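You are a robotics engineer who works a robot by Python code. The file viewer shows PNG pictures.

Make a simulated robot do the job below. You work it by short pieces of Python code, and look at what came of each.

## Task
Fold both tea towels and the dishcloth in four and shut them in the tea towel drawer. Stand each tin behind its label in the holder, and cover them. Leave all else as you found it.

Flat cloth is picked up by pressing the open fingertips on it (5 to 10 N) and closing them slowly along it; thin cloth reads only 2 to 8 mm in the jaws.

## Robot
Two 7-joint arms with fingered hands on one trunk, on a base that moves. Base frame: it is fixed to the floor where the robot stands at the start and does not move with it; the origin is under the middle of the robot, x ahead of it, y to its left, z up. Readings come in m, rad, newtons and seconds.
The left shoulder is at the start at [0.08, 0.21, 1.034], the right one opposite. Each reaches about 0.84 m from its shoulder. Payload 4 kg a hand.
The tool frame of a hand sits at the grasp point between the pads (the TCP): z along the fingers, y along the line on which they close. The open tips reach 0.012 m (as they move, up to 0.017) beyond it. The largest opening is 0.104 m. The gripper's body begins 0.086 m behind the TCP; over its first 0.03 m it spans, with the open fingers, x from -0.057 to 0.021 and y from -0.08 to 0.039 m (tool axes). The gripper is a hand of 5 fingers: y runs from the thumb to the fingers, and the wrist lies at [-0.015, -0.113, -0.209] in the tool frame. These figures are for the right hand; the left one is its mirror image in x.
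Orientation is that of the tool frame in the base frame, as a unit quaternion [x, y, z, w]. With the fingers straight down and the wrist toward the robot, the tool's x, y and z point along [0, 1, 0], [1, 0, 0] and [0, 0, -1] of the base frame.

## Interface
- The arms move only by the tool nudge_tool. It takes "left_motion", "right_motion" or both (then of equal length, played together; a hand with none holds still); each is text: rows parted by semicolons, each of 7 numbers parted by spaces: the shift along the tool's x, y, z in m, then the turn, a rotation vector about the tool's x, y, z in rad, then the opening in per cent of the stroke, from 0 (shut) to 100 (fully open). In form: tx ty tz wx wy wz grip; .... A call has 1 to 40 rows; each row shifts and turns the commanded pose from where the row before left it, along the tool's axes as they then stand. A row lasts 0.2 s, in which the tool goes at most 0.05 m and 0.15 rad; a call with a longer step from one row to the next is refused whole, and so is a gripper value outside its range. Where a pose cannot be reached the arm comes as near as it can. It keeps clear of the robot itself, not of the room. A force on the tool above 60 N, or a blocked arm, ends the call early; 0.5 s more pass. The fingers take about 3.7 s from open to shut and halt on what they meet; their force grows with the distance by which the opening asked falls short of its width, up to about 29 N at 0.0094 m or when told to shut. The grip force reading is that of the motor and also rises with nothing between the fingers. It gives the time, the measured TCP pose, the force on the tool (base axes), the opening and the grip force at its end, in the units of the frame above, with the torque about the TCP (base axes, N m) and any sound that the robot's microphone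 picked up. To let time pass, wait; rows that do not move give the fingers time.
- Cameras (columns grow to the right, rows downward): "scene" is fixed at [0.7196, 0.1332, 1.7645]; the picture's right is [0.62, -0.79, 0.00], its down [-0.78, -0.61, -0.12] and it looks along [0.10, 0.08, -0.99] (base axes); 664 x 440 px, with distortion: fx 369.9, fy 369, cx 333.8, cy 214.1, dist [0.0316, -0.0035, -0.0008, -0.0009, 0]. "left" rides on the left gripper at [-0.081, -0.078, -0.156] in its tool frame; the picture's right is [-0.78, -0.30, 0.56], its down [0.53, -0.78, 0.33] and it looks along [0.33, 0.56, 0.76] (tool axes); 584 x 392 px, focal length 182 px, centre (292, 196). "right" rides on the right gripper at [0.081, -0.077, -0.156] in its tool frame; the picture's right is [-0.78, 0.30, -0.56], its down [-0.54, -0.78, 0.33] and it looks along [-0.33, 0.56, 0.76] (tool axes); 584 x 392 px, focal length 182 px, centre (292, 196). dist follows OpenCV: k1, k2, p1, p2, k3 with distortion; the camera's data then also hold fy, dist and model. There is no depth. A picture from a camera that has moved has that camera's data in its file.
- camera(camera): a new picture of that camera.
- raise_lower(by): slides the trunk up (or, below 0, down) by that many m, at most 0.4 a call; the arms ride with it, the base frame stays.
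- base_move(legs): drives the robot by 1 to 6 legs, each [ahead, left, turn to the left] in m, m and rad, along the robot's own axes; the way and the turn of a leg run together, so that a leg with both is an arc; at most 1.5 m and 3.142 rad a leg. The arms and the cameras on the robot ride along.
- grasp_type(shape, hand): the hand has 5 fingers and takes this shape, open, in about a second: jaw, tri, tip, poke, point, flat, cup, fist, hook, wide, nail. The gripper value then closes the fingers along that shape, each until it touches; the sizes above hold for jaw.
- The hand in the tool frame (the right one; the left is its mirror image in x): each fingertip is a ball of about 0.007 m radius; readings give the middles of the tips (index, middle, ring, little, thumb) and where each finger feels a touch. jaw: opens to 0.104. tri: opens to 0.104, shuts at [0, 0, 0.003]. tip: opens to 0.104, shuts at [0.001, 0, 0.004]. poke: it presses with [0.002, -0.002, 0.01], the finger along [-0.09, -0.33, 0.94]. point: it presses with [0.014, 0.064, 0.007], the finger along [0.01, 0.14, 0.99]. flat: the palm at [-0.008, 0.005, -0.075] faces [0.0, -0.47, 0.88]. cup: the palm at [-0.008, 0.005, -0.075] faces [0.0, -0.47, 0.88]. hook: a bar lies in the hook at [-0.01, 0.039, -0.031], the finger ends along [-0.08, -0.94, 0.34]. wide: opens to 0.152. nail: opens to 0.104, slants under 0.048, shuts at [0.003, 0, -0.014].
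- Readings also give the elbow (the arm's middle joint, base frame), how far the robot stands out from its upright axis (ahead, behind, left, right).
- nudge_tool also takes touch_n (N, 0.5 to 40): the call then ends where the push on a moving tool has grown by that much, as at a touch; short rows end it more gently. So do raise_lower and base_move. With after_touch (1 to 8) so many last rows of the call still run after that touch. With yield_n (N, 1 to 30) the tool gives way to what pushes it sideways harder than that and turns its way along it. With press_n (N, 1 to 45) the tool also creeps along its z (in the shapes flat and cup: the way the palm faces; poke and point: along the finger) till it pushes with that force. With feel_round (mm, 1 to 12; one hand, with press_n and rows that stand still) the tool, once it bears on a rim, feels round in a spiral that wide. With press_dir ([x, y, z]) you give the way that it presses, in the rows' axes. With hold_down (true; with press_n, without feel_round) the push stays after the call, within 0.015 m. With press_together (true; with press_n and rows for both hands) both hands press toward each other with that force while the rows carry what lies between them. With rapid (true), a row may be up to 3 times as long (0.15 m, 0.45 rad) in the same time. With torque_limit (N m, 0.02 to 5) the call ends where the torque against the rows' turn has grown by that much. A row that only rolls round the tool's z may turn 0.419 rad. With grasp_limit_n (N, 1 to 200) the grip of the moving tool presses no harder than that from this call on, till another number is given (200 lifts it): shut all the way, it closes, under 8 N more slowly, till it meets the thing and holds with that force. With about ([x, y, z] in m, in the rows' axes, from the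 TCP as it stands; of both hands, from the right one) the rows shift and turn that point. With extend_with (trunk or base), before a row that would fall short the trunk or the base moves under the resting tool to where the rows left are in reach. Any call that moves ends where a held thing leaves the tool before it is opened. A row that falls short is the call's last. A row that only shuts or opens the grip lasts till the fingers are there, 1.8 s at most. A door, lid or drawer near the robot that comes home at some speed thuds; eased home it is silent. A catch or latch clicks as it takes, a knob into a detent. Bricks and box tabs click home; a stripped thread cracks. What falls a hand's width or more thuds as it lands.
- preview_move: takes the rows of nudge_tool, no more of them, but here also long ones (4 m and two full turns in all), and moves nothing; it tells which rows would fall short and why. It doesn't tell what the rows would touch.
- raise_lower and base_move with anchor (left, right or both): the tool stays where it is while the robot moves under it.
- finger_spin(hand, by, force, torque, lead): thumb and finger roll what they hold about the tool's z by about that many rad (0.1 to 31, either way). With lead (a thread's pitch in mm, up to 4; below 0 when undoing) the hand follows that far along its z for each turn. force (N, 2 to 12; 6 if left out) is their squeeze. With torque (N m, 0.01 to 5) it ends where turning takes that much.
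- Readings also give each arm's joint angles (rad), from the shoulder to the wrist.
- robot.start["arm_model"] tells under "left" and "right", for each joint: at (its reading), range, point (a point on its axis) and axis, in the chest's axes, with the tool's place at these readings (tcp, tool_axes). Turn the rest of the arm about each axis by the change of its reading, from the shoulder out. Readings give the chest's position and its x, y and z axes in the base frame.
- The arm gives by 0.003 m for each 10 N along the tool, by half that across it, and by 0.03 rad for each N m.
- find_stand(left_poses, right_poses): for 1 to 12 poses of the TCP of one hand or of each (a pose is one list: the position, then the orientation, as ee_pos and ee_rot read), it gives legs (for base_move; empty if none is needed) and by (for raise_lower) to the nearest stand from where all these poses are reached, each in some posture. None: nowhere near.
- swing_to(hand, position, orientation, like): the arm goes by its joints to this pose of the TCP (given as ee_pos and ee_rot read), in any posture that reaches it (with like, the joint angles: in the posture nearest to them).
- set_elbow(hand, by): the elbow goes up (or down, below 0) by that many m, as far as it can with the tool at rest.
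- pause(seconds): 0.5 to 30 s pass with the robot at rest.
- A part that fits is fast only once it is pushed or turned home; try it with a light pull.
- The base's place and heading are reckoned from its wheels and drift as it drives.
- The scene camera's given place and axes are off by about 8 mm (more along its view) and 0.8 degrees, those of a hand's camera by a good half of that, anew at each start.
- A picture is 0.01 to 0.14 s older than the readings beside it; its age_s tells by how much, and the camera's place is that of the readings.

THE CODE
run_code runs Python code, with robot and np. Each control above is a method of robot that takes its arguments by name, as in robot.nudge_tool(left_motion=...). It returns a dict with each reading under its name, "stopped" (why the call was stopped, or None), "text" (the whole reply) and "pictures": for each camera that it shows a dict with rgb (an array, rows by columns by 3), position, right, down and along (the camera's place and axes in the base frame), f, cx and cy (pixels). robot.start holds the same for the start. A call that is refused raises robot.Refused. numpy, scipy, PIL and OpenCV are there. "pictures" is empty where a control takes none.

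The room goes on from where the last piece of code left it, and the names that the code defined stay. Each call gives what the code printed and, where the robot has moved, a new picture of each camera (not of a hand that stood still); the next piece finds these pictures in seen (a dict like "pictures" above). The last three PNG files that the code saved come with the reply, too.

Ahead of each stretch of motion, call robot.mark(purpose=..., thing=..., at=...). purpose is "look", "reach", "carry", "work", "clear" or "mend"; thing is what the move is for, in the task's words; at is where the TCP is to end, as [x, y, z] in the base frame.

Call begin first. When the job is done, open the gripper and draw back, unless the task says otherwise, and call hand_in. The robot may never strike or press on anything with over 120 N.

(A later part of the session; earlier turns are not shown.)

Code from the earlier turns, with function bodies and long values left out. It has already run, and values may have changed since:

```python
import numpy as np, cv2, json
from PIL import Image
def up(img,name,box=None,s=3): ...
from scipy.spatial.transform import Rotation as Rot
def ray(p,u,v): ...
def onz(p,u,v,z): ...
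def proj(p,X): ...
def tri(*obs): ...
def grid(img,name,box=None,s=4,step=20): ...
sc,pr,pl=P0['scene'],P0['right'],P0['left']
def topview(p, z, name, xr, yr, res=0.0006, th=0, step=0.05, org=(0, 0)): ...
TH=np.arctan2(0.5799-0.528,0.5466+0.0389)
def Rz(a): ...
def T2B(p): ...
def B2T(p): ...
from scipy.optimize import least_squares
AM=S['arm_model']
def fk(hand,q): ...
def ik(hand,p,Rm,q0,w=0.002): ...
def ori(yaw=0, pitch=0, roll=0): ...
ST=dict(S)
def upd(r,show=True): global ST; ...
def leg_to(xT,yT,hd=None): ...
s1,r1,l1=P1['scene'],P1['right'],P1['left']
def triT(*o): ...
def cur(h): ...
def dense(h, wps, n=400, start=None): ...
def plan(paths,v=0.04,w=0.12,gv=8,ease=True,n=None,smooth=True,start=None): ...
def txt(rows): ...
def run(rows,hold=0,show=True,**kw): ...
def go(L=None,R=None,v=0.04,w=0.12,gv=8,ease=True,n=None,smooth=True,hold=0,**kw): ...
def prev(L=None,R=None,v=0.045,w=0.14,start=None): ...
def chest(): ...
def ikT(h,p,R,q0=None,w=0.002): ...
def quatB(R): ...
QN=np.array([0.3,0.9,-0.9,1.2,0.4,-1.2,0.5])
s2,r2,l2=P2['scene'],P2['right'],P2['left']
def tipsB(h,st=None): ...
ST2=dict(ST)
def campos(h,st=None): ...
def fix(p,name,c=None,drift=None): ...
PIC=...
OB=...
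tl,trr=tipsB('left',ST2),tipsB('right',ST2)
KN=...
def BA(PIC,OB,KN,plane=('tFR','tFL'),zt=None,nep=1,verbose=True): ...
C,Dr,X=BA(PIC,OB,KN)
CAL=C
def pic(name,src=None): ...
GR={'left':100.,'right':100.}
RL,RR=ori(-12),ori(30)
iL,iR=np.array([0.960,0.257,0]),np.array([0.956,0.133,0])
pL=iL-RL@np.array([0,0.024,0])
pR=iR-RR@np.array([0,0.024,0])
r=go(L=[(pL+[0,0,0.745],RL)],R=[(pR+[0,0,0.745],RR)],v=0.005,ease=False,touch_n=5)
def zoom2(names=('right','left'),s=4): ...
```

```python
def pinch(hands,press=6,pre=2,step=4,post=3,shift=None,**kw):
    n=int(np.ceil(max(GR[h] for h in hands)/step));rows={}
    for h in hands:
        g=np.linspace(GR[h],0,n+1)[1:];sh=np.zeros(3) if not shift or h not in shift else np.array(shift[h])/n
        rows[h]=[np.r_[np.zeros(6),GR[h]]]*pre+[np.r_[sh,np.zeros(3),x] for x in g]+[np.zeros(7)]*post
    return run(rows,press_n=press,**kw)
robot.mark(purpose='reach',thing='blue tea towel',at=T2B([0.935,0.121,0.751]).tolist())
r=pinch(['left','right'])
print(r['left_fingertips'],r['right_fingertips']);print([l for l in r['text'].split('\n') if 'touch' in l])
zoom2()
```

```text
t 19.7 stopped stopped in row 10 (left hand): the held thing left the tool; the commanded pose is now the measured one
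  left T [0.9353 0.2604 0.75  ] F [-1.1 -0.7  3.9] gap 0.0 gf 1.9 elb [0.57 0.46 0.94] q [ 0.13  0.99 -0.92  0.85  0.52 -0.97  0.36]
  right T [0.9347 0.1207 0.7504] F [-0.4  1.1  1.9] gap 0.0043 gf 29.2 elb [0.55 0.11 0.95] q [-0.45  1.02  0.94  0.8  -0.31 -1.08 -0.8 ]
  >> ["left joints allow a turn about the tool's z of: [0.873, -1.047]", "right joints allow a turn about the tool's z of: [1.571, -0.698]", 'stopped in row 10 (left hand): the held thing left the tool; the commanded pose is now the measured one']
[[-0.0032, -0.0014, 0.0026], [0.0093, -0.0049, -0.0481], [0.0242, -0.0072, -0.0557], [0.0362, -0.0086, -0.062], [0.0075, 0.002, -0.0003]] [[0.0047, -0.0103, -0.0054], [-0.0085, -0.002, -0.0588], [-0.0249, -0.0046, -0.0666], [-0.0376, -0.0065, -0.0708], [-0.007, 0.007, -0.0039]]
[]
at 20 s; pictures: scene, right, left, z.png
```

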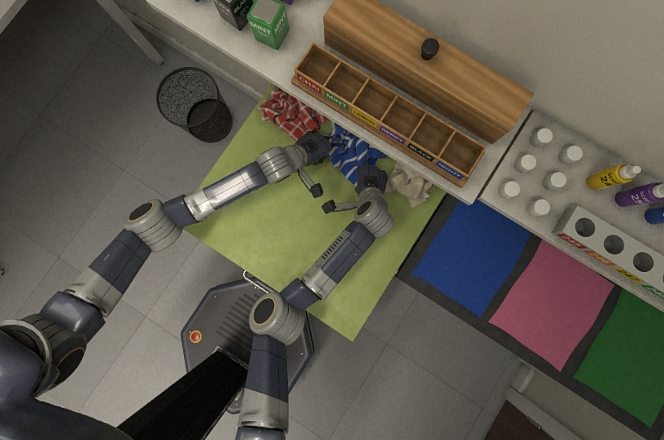

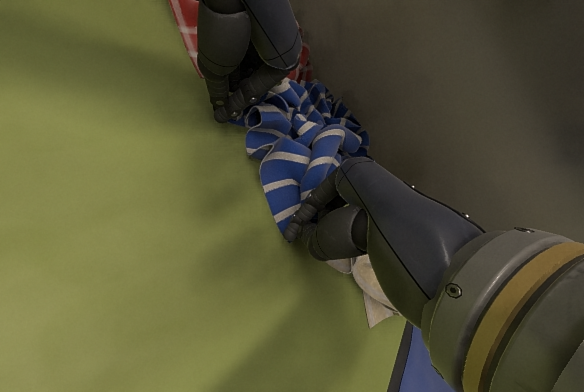

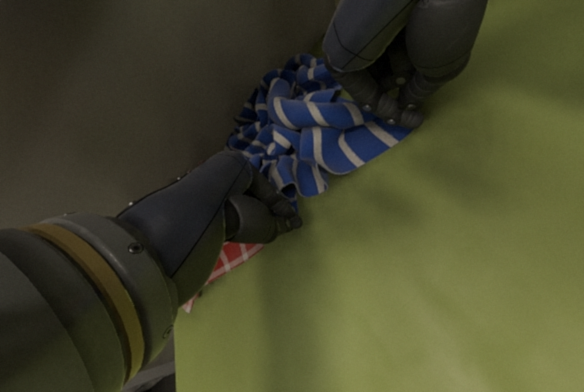

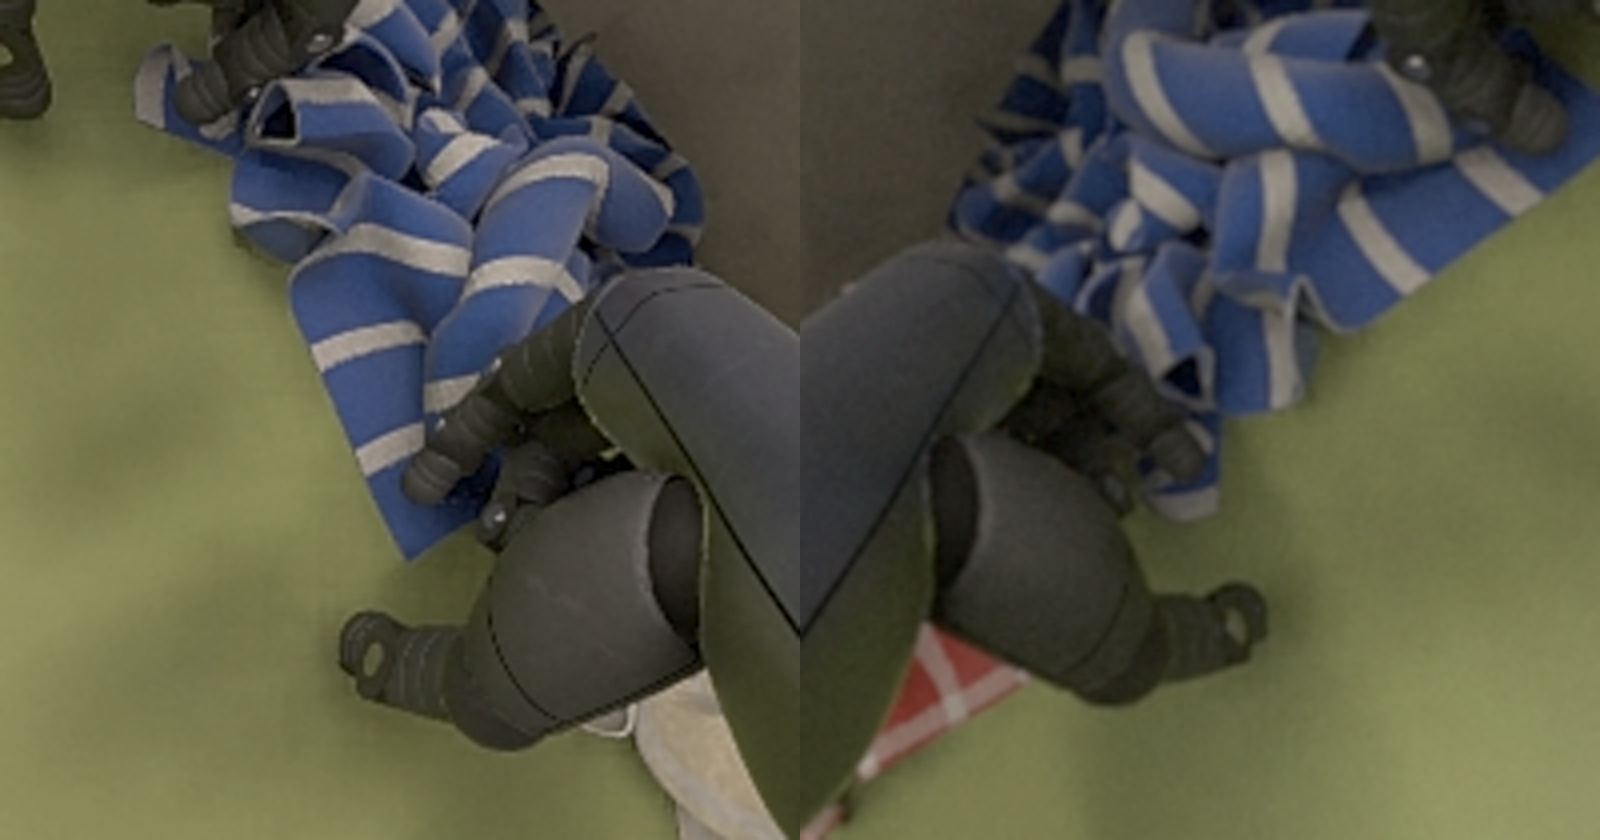

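```python
def zoom2(src=None,s=4,box=(192,90,392,300),name='z.png',g=0.7):
    src=src or seen;ims=[]
    for n in('right','left'):
        im=src[n]['rgb'] if n in src else robot.camera(camera=n)['pictures'][n]['rgb']
        ims.append(cv2.resize(im[box[1]:box[3],box[0]:box[2]],None,fx=s,fy=s,interpolation=cv2.INTER_CUBIC))
    im=np.hstack(ims);im=(255*(im/255.)**g).astype(np.uint8);Image.fromarray(im).save(name)
def snap(names=('scene','left','right')):
    return {n:robot.camera(camera=n)['pictures'][n] for n in names}
zoom2(s=4,box=(200,70,430,280))
a=cv2.resize(seen['right']['rgb'][70:150,190:290],None,fx=8,fy=8,interpolation=cv2.INTER_CUBIC);b=cv2.resize(seen['left']['rgb'][80:160,350:450],None,fx=8,fy=8,interpolation=cv2.INTER_CUBIC)
Image.fromarray((255*(np.hstack([a,b])/255.)**0.6).astype(np.uint8)).save('a.png')
print(r['text'])
```

```text
t: 19.7
left_ee_pos: [0.9087, 0.342, 0.75]
left_ee_rot: [0.748, 0.663, -0.002, 0.001]
left_wrist_force: [-1.0, -0.8, 3.9]
left_mean force: [-0.57, 0.09, 4.87]
left_torque: [0.13, 0.03, 0.01]
left_finger_gap: 0.0
left_finger_force: 1.9
left_shape: tip
left_fingertips: [[-0.0032, -0.0014, 0.0026], [0.0093, -0.0049, -0.0481], [0.0242, -0.0072, -0.0557], [0.0362, -0.0086, -0.062], [0.0075, 0.002, -0.0003]]
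left_joint angles: [0.127, 0.993, -0.918, 0.846, 0.515, -0.974, 0.365]
left_elbow: [0.527, 0.505, 0.94]
right_ee_pos: [0.9204, 0.2028, 0.7504]
right_ee_rot: [0.46, 0.888, 0.0, 0.001]
right_wrist_force: [-0.5, 1.1, 1.9]
right_mean force: [-0.41, 1.21, 5.15]
right_torque: [-0.33, 0.06, -0.05]
right_finger_gap: 0.0043
right_finger_force: 29.2
right_shape: tip
right_fingertips: [[0.0047, -0.0103, -0.0054], [-0.0085, -0.002, -0.0588], [-0.0249, -0.0046, -0.0666], [-0.0376, -0.0065, -0.0708], [-0.007, 0.007, -0.0039]]
right_joint angles: [-0.45, 1.021, 0.935, 0.798, -0.311, -1.08, -0.803]
right_elbow: [0.535, 0.161, 0.948]
left joints allow a turn about the tool's z of: [0.873, -1.047]
right joints allow a turn about the tool's z of: [1.571, -0.698]
trunk travel left (down, up): [-0.489, 0.351]
robot x, y, heading: [0.2295, 0.2203, 0.094]
stands out: [0.74, 0.27, 0.33, 0.3]
chest position: [0.234, 0.2211, 1.1144]
chest axes: [[0.996, 0.0896, -0.0029], [-0.0896, 0.996, -0.0002], [0.0029, 0.0005, 1.0]]
stopped in row 10 (left hand): the held thing left the tool; the commanded pose is now the measured one
at 20 s; pictures: z.png, a.png
```

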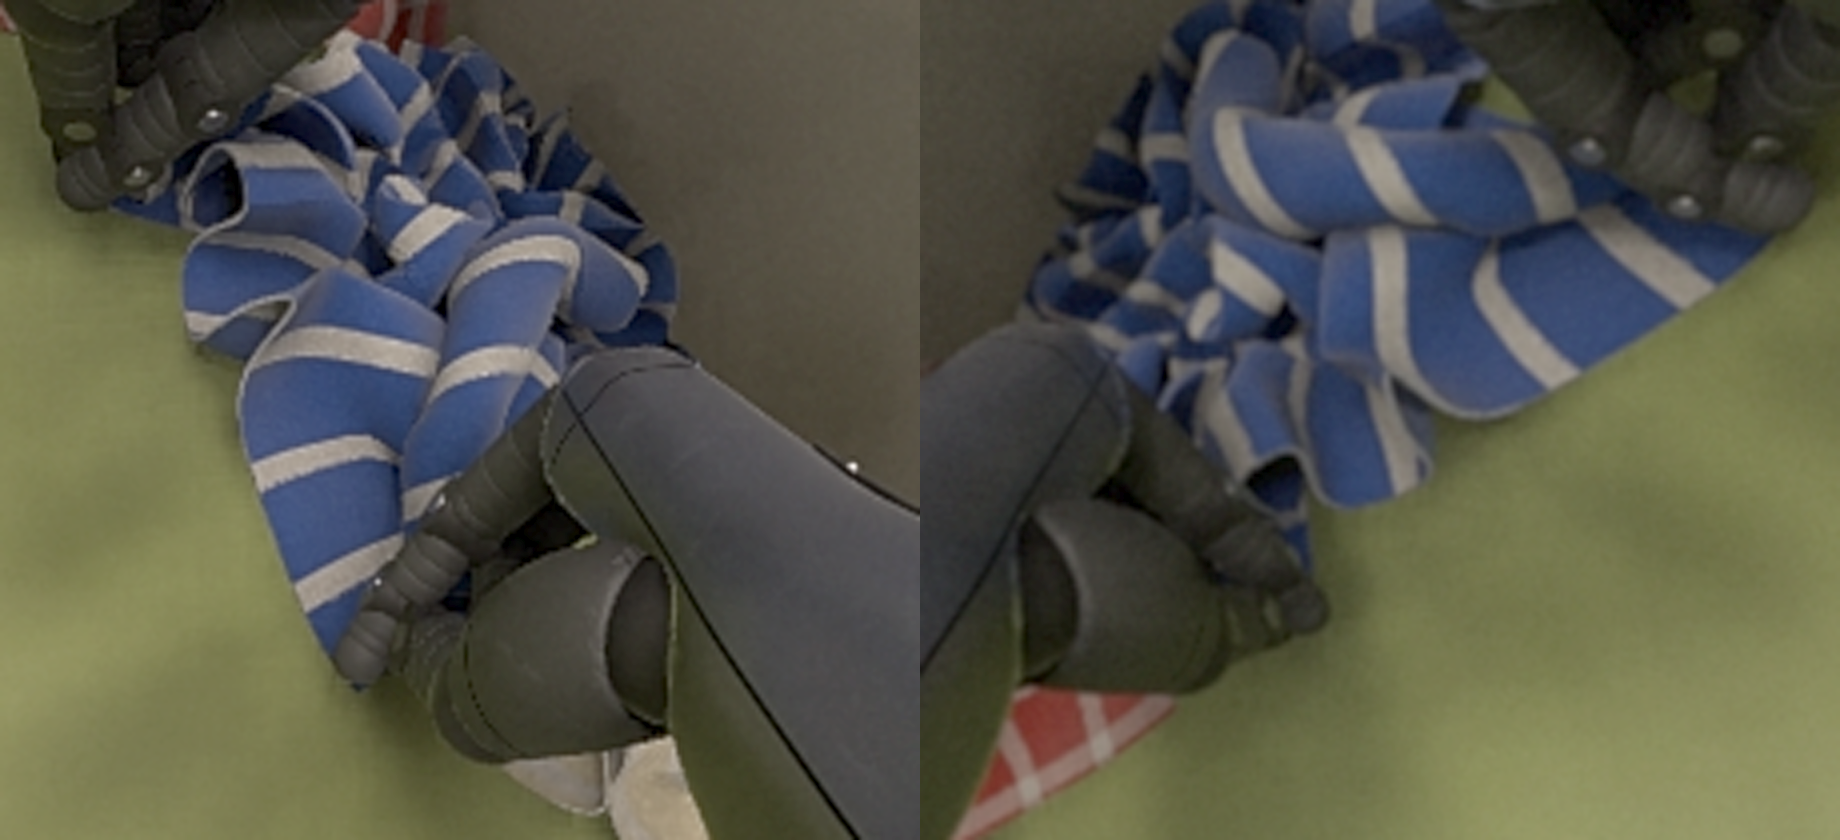

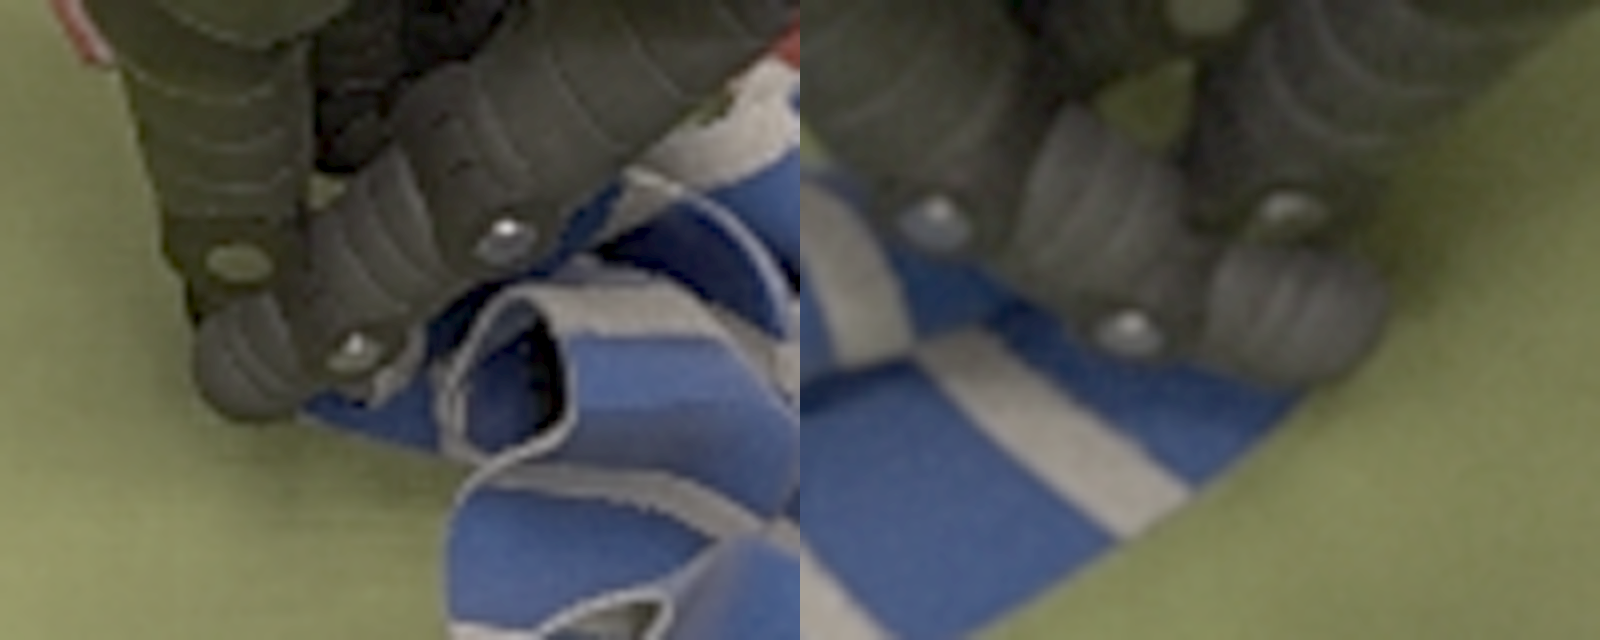

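```python
robot.mark(purpose='mend',thing='blue tea towel',at=T2B([0.925,0.115,0.765]).tolist())
GR={'left':0.,'right':0.}
RL,RR=ori(-12,-8),ori(30,-8)
r=go(L=[([0.932,0.261,0.763],None,8),([0.926,0.262,0.766],RL,28)],R=[([0.931,0.119,0.763],None,8),([0.922,0.115,0.766],RR,28)],gv=5,hold=2)
P=r['pictures'];print(r['left_fingertips'],r['right_fingertips'])
def tipsT(h): return np.array([B2T(x) for x in tipsB(h)])
print(tipsT('left')[[0,4]],tipsT('right')[[0,4]])
ZT=0.741
def tv(name,src=None,out='a.png',xr=(0.85,1.1),yr=(0.03,0.35),z=None,res=0.0003,step=0.02):
    topview(pic(name,src),z or ZT,out,xr,yr,res=res,th=TH,step=step)
tv('right',P,'a.png');tv('left',P,'b.png')
```

```text
t 22.7 stopped None
  left T [0.9256 0.2627 0.7636] F [-0.5 -0.4  0.5] gap 0.0293 gf 0.1 elb [0.59 0.45 0.96] q [ 0.08  1.08 -0.88  0.76  0.61 -1.13  0.3 ]
  right T [0.9229 0.1153 0.7657] F [1.6 3.  0.3] gap 0.0298 gf 0.1 elb [0.56 0.11 0.96] q [-0.43  1.08  0.88  0.76 -0.43 -1.21 -0.7 ]
  >> ["left joints allow a turn about the tool's z of: [0.698, -1.047]", "right joints allow a turn about the tool's z of: [1.396, -0.524]"]
[[0.0005, 0.0221, 0.0039], [0.0089, -0.0043, -0.0467], [0.0242, -0.0072, -0.0557], [0.0364, -0.0086, -0.0616], [0.0002, -0.0228, 0.0038]] [[0.0003, 0.0216, 0.0036], [-0.0089, -0.0039, -0.0471], [-0.0257, -0.0068, -0.0565], [-0.0368, -0.0091, -0.0621], [0.0005, -0.0233, 0.0035]]
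[[0.9466 0.2588 0.7566]
 [0.903  0.2677 0.7631]] [[0.9408 0.126  0.7593]
 [0.9023 0.1039 0.7653]]
at 23 s; pictures: scene, right, left, a.png, b.png
```

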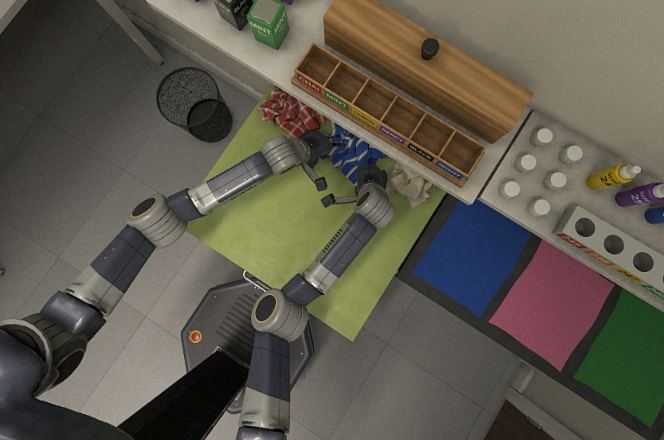

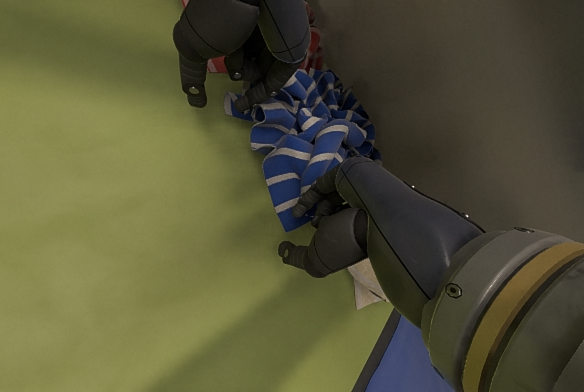

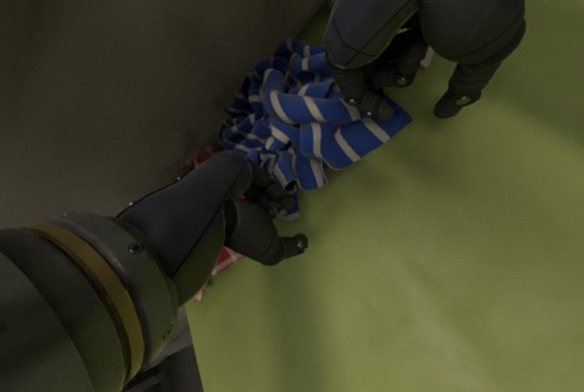

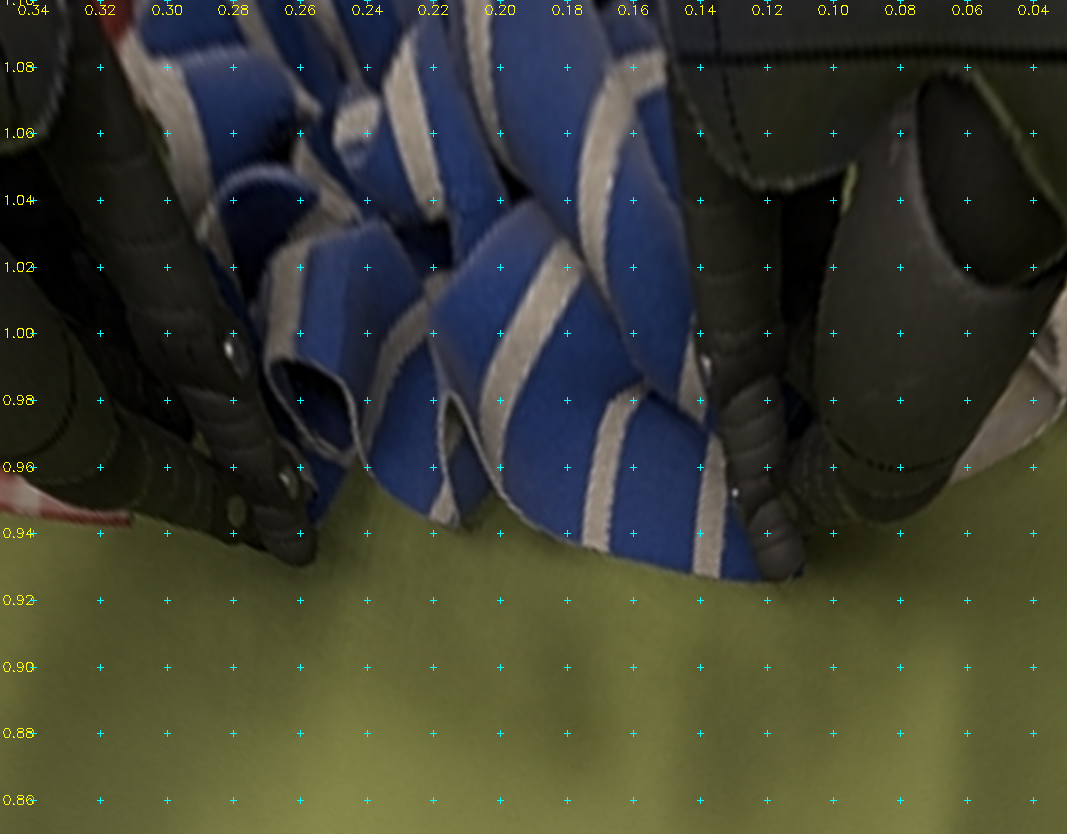

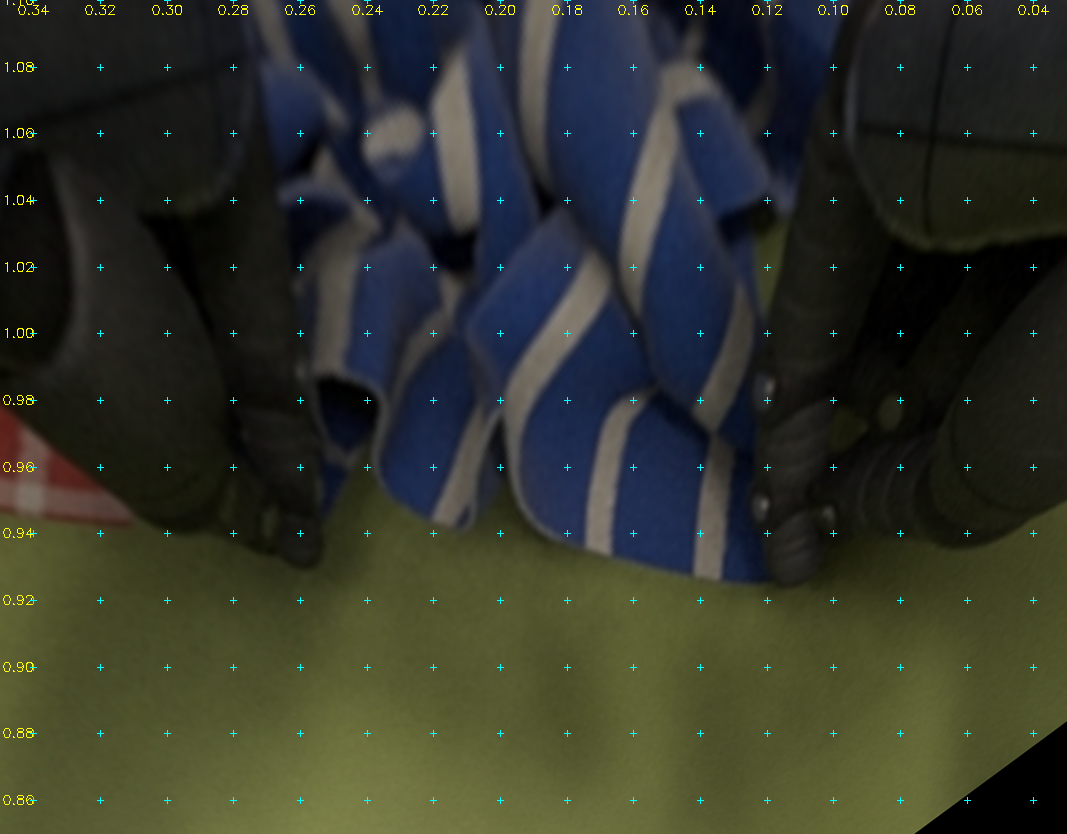

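```python
def tv2(src=None,xr=(0.88,1.04),yr=(0.07,0.31),z=None,res=0.0003,step=0.02,names=('right','left'),out='a.png',g=0.75):
    ims=[]
    for n in names:
        topview(pic(n,src),z or ZT,'tmp.png',xr,yr,res=res,th=TH,step=step);ims.append(np.array(Image.open('tmp.png')))
    import os;os.remove('tmp.png')
    im=np.hstack(ims) if ims[0].shape[1]<=900 else np.vstack(ims)
    Image.fromarray((255*(im/255.)**g).astype(np.uint8)).save(out)
tv2()
```

```text
at 23 s; pictures: a.png
```

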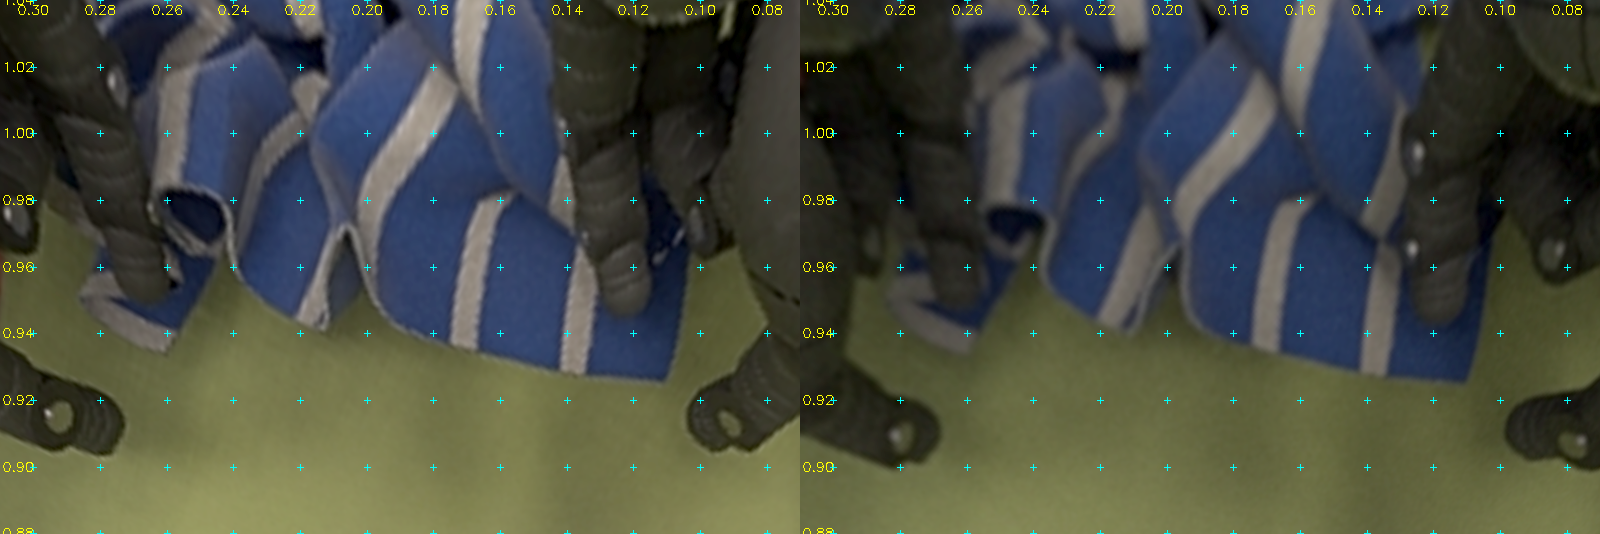

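```python
robot.mark(purpose='work',thing='blue tea towel',at=T2B([0.85,0.08,0.756]).tolist())
pl_,pr_=cur('left')[0],cur('right')[0]
r=go(L=[([pl_[0],pl_[1],0.7555],None)],R=[([pr_[0],pr_[1],0.7548],None)],v=0.005,ease=False)
pl_,pr_=cur('left')[0],cur('right')[0]
rows,_=plan({'left':[(pl_+[-0.08,0.04,0],None)],'right':[(pr_+[-0.072,-0.035,0],None)]},v=0.01)
for h in rows: rows[h]=[np.r_[np.zeros(6),GR[h]]]*3+rows[h]
r=run(rows,press_n=5)
P=snap();tv2(P,xr=(0.8,1.04),yr=(0.03,0.35),res=0.0004)
print(tipsT('left')[[0,4]],tipsT('right')[[0,4]])
```

```text
t 23.7 stopped None
  left T [0.9256 0.2622 0.7558] F [-1.3  0.4  2.8] gap 0.0293 gf 0.0 elb [0.58 0.44 0.96] q [ 0.07  1.07 -0.88  0.74  0.6  -1.11  0.3 ]
  right T [0.9225 0.1156 0.7554] F [-0.4  1.8  3.7] gap 0.0298 gf 0.1 elb [0.56 0.11 0.96] q [-0.42  1.07  0.88  0.74 -0.42 -1.18 -0.71]
  >> ["left joints allow a turn about the tool's z of: [0.698, -1.047]", "right joints allow a turn about the tool's z of: [1.396, -0.524]"]
t 27.0 stopped None
  left T [0.8456 0.3029 0.756 ] F [ 1.2 -1.   4.5] gap 0.0281 gf 0.1 elb [0.52 0.5  0.9 ] q [ 0.35  0.83 -0.94  1.26  0.48 -1.3   0.35]
  right T [0.8504 0.0812 0.7553] F [2.4 1.9 3.6] gap 0.031 gf 0.1 elb [0.51 0.12 0.91] q [-0.57  0.86  0.94  1.2  -0.3  -1.39 -0.82]
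  >> ["left joints allow a turn about the tool's z of: [1.396, -1.745]", "right joints allow a turn about the tool's z of: [2.094, -1.222]"]
[[0.8677 0.2985 0.7496]
 [0.8231 0.3079 0.7554]] [[0.868  0.0915 0.7483]
 [0.8304 0.0693 0.7557]]
at 27 s; pictures: scene, right, left, a.png
```

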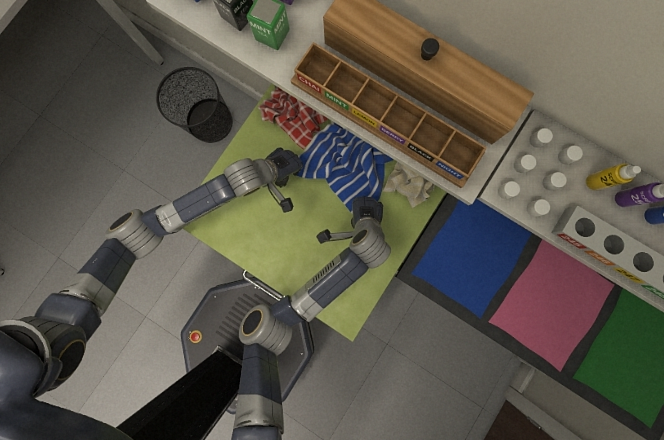

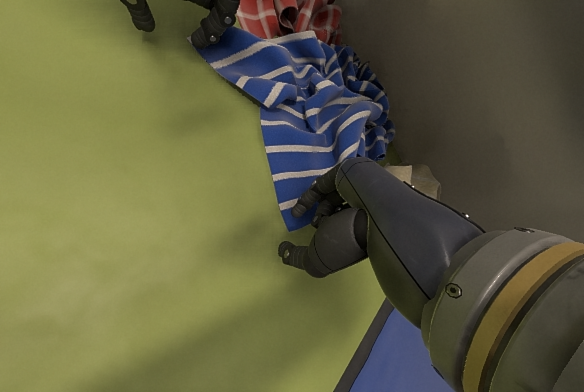

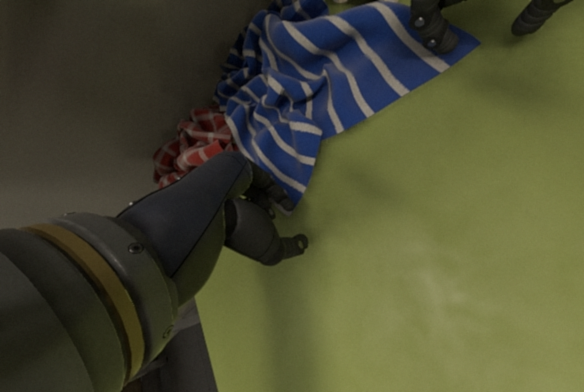

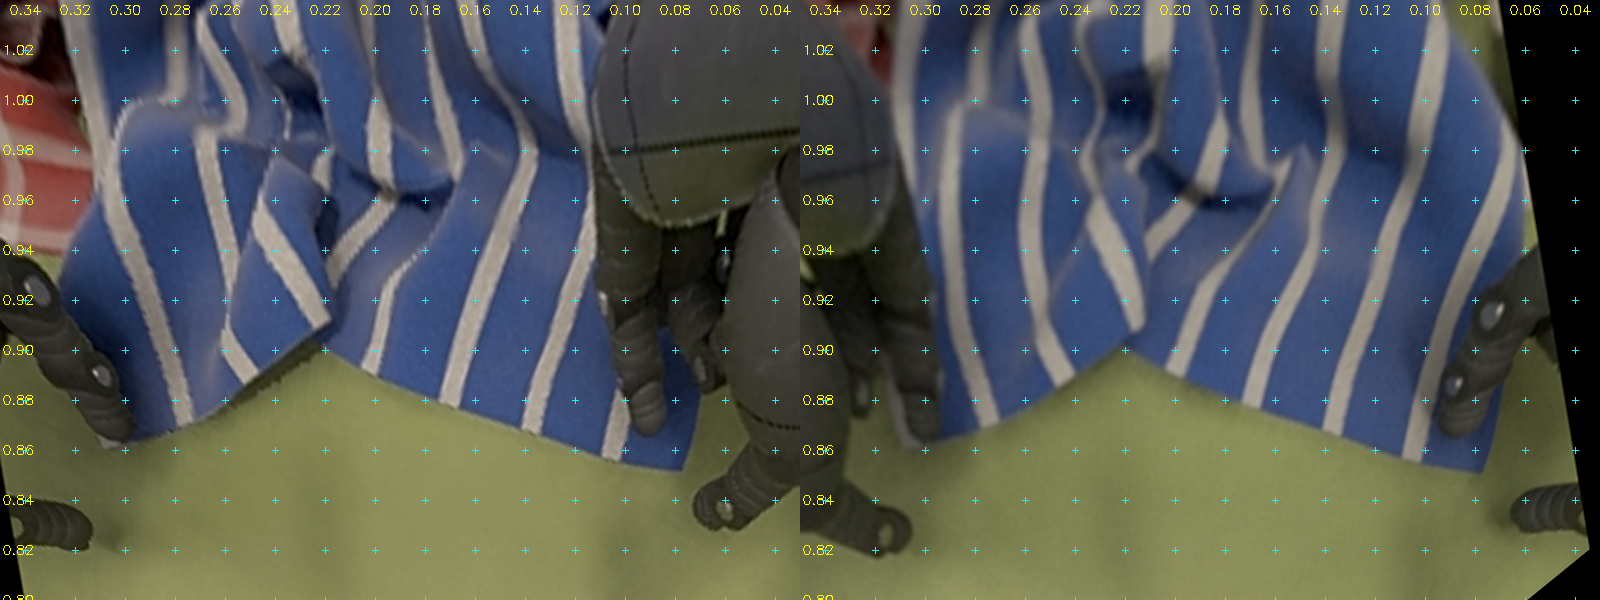

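```python
robot.mark(purpose='work',thing='blue tea towel',at=T2B([0.70,0.058,0.756]).tolist())
pl_,pr_=cur('left')[0],cur('right')[0]
rows,_=plan({'left':[(pl_+[-0.07,0.04,0],None),(pl_+[-0.15,0.047,0],None)],'right':[(pr_+[-0.07,-0.02,0],None),(pr_+[-0.145,-0.022,0],None)]},v=0.014)
r=run(rows,press_n=6)
P=snap();tv2(P,xr=(0.65,1.15),yr=(0.0,0.42),res=0.0005,step=0.05)
print(tipsT('left')[[0,4]],tipsT('right')[[0,4]])
```

```text
t 30.1 stopped None
  left T [0.6955 0.35   0.7561] F [ 0.4 -0.   4.3] gap 0.0281 gf 0.1 elb [0.38 0.49 0.83] q [ 0.82  0.34 -1.09  1.9   0.25 -1.53  0.17]
  right T [0.705  0.0599 0.7553] F [2.3 2.9 3.7] gap 0.0303 gf 0.0 elb [0.39 0.09 0.84] q [-0.91  0.44  1.09  1.82 -0.05 -1.63 -0.74]
  >> ["left joints allow a turn about the tool's z of: [3.491, -1.047]", "right joints allow a turn about the tool's z of: [3.665, -0.873]"]
[[0.7176 0.3456 0.7497]
 [0.6729 0.3549 0.7555]] [[0.7226 0.0702 0.7483]
 [0.6851 0.048  0.7557]]
at 30 s; pictures: scene, right, left, a.png
```

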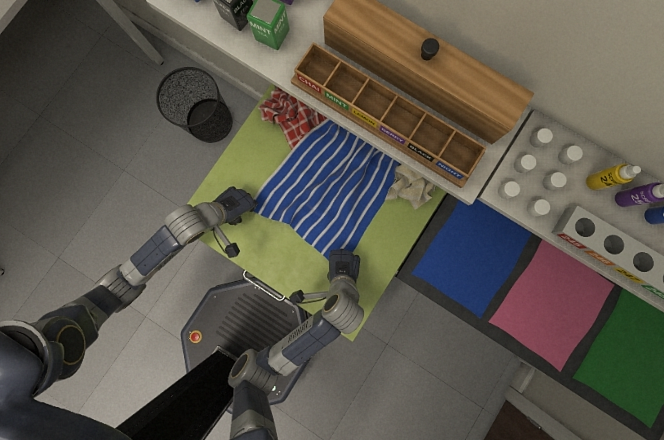

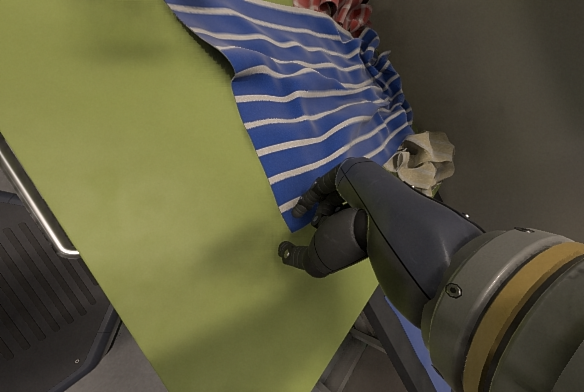

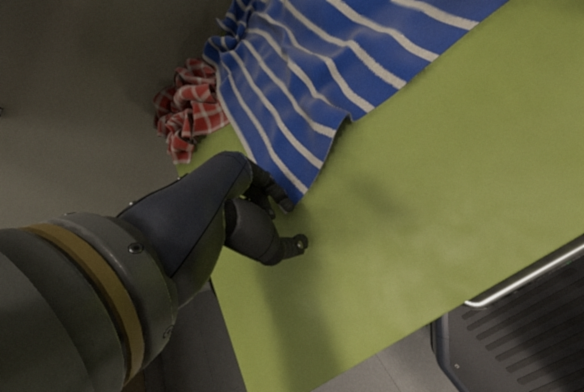

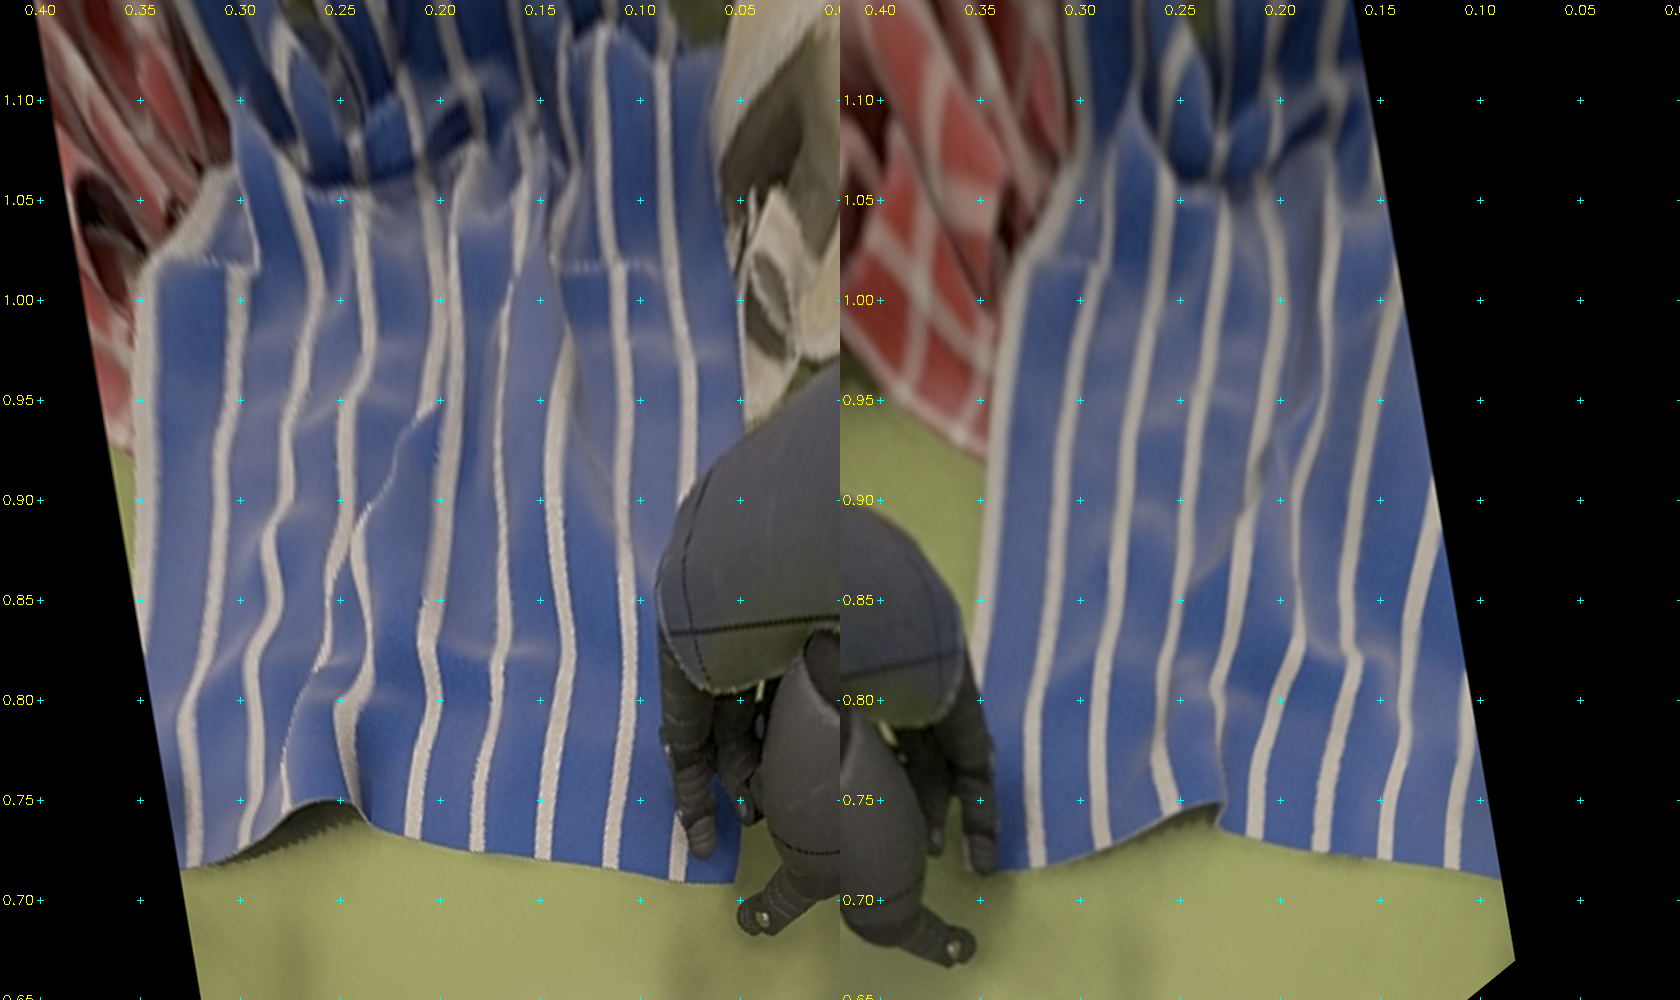

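```python
def ikrel(h,p,R,bx,cz,q0,by=0.2,w=0.001):
    q,e=ik(h,np.array(p)-[bx,by,cz],R,np.array(q0),w)
    rg=np.array(AM[h]['range']);m=np.min(np.minimum(q-rg[:,0],rg[:,1]-q))
    return q,e,m,fk(h,q)[2][3]
for bx in(0.25,0.18,0.12):
  for cz in(1.25,1.35,1.45):
    for pit in (0,20,35):
        q,e,m,el=ikrel('left',[0.61,0.35,1.24],ori(0,pit),bx,cz,[0.9,1.3,-0.9,2,0.8,-1.5,0.3])
        q2,e2,m2,el2=ikrel('left',[0.63,0.35,0.755],ori(0,0),bx,cz,QN)
        q3,e3,m3,el3=ikrel('left',[0.84,0.35,0.98],ori(0,0),bx,cz,QN)
        print(bx,cz,pit,q.round(2),round(e,3),round(m,2),el.round(2),'| low',round(e2,3),round(m2,2),'| mid',round(e3,3),round(m3,2))
```

```text
0.25 1.25 0 [ 0.82  1.83 -0.73  2.1   1.59 -1.99  1.26] 0.0 0.02 [0.27 0.43 0.06] | low 0.0 0.78 | mid 0.0 0.53
0.25 1.25 20 [ 0.83  1.79 -0.66  2.38  1.35 -1.99  1.37] 0.0 0.02 [0.27 0.44 0.05] | low 0.0 0.78 | mid 0.0 0.53
0.25 1.25 35 [ 0.82  1.81 -0.72  2.55  1.12 -1.99  1.47] 0.01 0.02 [0.27 0.43 0.06] | low 0.0 0.78 | mid 0.0 0.53
0.25 1.35 0 [ 0.79  1.48 -0.96  2.33  1.24 -1.99  1.29] 0.0 0.02 [ 0.28  0.43 -0.04] | low 0.0 0.88 | mid 0.0 0.79
0.25 1.35 20 [ 0.77  1.42 -1.08  2.55  0.84 -1.99  1.36] 0.013 0.02 [ 0.28  0.43 -0.05] | low 0.0 0.88 | mid 0.0 0.79
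0.25 1.35 35 [ 0.59  1.64 -1.53  2.55  0.49 -1.99  1.74] 0.05 0.02 [0.32 0.39 0.02] | low 0.0 0.88 | mid 0.0 0.79
0.25 1.45 0 [ 0.85  0.88 -1.27  2.42  0.56 -1.98  0.97] 0.0 0.03 [ 0.21  0.39 -0.19] | low 0.0 0.86 | mid 0.0 1.08
0.25 1.45 20 [ 1.17  0.73 -1.87  2.55 -0.11 -1.66  0.98] 0.013 0.02 [ 0.14  0.4  -0.22] | low 0.0 0.86 | mid 0.0 1.08
0.25 1.45 35 [ 1.21  1.03 -2.47  2.55 -0.7  -1.6   1.53] 0.005 0.02 [ 0.16  0.46 -0.14] | low 0.0 0.86 | mid 0.0 1.08
0.18 1.25 0 [ 0.7   1.71 -0.81  1.91  1.32 -1.99  1.06] 0.0 0.02 [0.3  0.41 0.03] | low 0.0 0.96 | mid 0.0 0.69
0.18 1.25 20 [ 0.69  1.55 -0.77  2.22  0.97 -1.99  1.08] 0.0 0.02 [ 0.3   0.41 -0.02] | low 0.0 0.96 | mid 0.0 0.69
0.18 1.25 35 [ 0.64  1.35 -0.81  2.42  0.56 -1.98  0.98] 0.0 0.03 [ 0.3   0.39 -0.08] | low 0.0 0.96 | mid 0.0 0.69
0.18 1.35 0 [ 0.68  1.32 -0.94  2.11  0.98 -1.99  1.01] 0.0 0.02 [ 0.29  0.4  -0.08] | low 0.0 1.12 | mid 0.0 0.93
0.18 1.35 20 [ 0.72  1.09 -1.03  2.38  0.5  -1.91  0.94] 0.0 0.1 [ 0.26  0.4  -0.15] | low 0.0 1.12 | mid 0.0 0.93
0.18 1.35 35 [ 0.87  0.84 -1.32  2.52  0.01 -1.67  0.86] 0.0 0.05 [ 0.21  0.39 -0.2 ] | low 0.0 1.12 | mid 0.0 0.93
0.18 1.45 0 [ 0.79  0.94 -1.19  2.18  0.58 -1.83  0.88] 0.0 0.17 [ 0.23  0.39 -0.18] | low 0.0 0.65 | mid 0.0 0.76
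0.18 1.45 20 [ 1.07  0.74 -1.59  2.38  0.06 -1.55  0.88] 0.0 0.19 [ 0.16  0.4  -0.22] | low 0.0 0.65 | mid 0.0 0.76
0.18 1.45 35 [ 1.29  0.88 -2.09  2.4  -0.42 -1.31  1.24] 0.0 0.16 [ 0.13  0.44 -0.18] | low 0.0 0.65 | mid 0.0 0.76
0.12 1.25 0 [ 0.57  1.6  -0.8   1.72  1.09 -1.99  0.86] 0.0 0.02 [ 0.32  0.38 -0.  ] | low 0.0 1.09 | mid 0.0 0.79
0.12 1.25 20 [ 0.62  1.45 -0.8   2.04  0.78 -1.89  0.89] 0.0 0.12 [ 0.31  0.39 -0.05] | low 0.0 1.09 | mid 0.0 0.79
0.12 1.25 35 [ 0.66  1.28 -0.88  2.24  0.46 -1.76  0.88] 0.0 0.24 [ 0.29  0.39 -0.1 ] | low 0.0 1.09 | mid 0.0 0.79
0.12 1.35 0 [ 0.61  1.3  -0.94  1.9   0.86 -1.89  0.86] 0.0 0.12 [ 0.3   0.39 -0.09] | low 0.0 1.0 | mid 0.0 0.63
0.12 1.35 20 [ 0.71  1.1  -1.04  2.18  0.47 -1.74  0.86] 0.0 0.27 [ 0.27  0.39 -0.14] | low 0.0 1.0 | mid 0.0 0.63
0.12 1.35 35 [ 0.82  0.85 -1.21  2.32  0.06 -1.52  0.81] 0.0 0.25 [ 0.22  0.38 -0.2 ] | low 0.0 1.0 | mid 0.0 0.63
0.12 1.45 0 [ 0.71  1.01 -1.14  1.96  0.6  -1.72  0.8 ] 0.0 0.29 [ 0.26  0.38 -0.17] | low 0.0 0.33 | mid 0.0 0.21
0.12 1.45 20 [ 0.91  0.74 -1.36  2.18  0.13 -1.46  0.78] 0.0 0.39 [ 0.19  0.38 -0.22] | low 0.0 0.33 | mid 0.0 0.21
0.12 1.45 35 [ 1.21  0.67 -1.77  2.23 -0.28 -1.16  0.95] 0.0 0.34 [ 0.13  0.39 -0.23] | low 0.0 0.33 | mid 0.0 0.21
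at 30 s; pictures: none, as the robot has not moved
```

```python
robot.mark(purpose='reach',thing='blue tea towel',at=T2B([0.745,0.073,0.753]).tolist())
r=go(L=[([0.697,0.349,0.77],None),([0.72,0.34,0.79],ori(0))],R=[([0.706,0.06,0.77],None),([0.72,0.065,0.80],ori(10))],v=0.02)
q1,e,_=ikT('right',[0.735,0.072,0.79],ori(0),ST['left_joint angles']);q0=np.array(ST['right_joint angles']);c,A=chest()
print(q1,e)
for s in np.linspace(0,1,6):
    p,R,pts=fk('right',q0+(q1-q0)*s);print(B2T(A@p+c),B2T(A@pts[3]+c))
```

```text
t 32.0 stopped None
  left T [0.7201 0.3405 0.7893] F [-1.4 -2.   1.1] gap 0.0285 gf 0.1 elb [0.4  0.49 0.83] q [ 0.7   0.38 -1.06  1.95  0.07 -1.53  0.45]
  right T [0.7203 0.0644 0.7994] F [-0.8  2.2 -1.1] gap 0.0303 gf 0.1 elb [0.37 0.1  0.84] q [-1.07  0.44  1.12  1.96 -0.22 -1.51 -0.38]
  >> ["left joints allow a turn about the tool's z of: [3.84, -0.873]", "right joints allow a turn about the tool's z of: [3.491, -1.047]"]
[ 0.615   0.4411 -1.0417  1.8844  0.0844 -1.5238  0.5204] 5.220418552214992e-06
[0.7192 0.0632 0.8   ] [0.3725 0.1037 0.8394]
[0.7581 0.0745 0.8495] [0.407  0.0751 0.8363]
[0.7778 0.0809 0.8772] [0.4308 0.0363 0.8345]
[0.7809 0.0835 0.8756] [ 0.4409 -0.0082  0.8342]
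[0.7677 0.0805 0.8443] [ 0.4362 -0.0534  0.8355]
[0.735 0.072 0.79 ] [ 0.4175 -0.0941  0.8381]
at 32 s; pictures: scene, right, left
```

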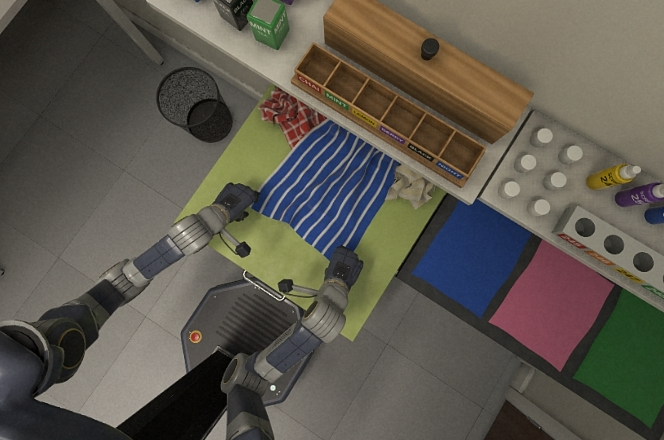

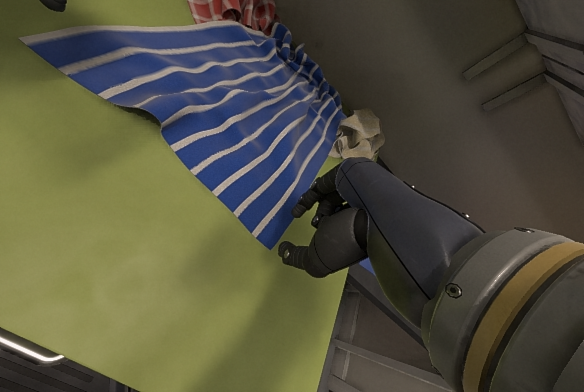

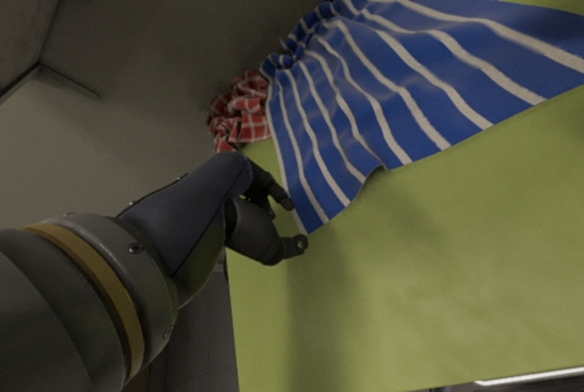

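```python
tv2(xr=(0.68,0.86),yr=(0.02,0.40),res=0.0003,step=0.02)
r=upd(robot.swing_to(hand='right',position=T2B([0.735,0.072,0.79]).tolist(),orientation=quatB(ori(0)),like=q1.tolist()))
r=upd(robot.grasp_type(shape='jaw',hand='left'),False);r=upd(robot.grasp_type(shape='jaw',hand='right'),False)
GR={'left':100.,'right':100.}
```

```text
t 35.9 stopped None
  left T [0.7199 0.3402 0.7889] F [-1.3 -0.4  1.4] gap 0.0285 gf 0.1 elb [0.4  0.49 0.83] q [ 0.7   0.38 -1.06  1.95  0.07 -1.53  0.45]
  right T [0.7344 0.072  0.7896] F [1.1 2.  3.1] gap 0.0303 gf 0.0 elb [ 0.41 -0.08  0.83] q [ 0.58  0.41 -0.99  1.89  0.06 -1.53  0.49]
at 38 s; pictures: scene, right, left, a.png
```

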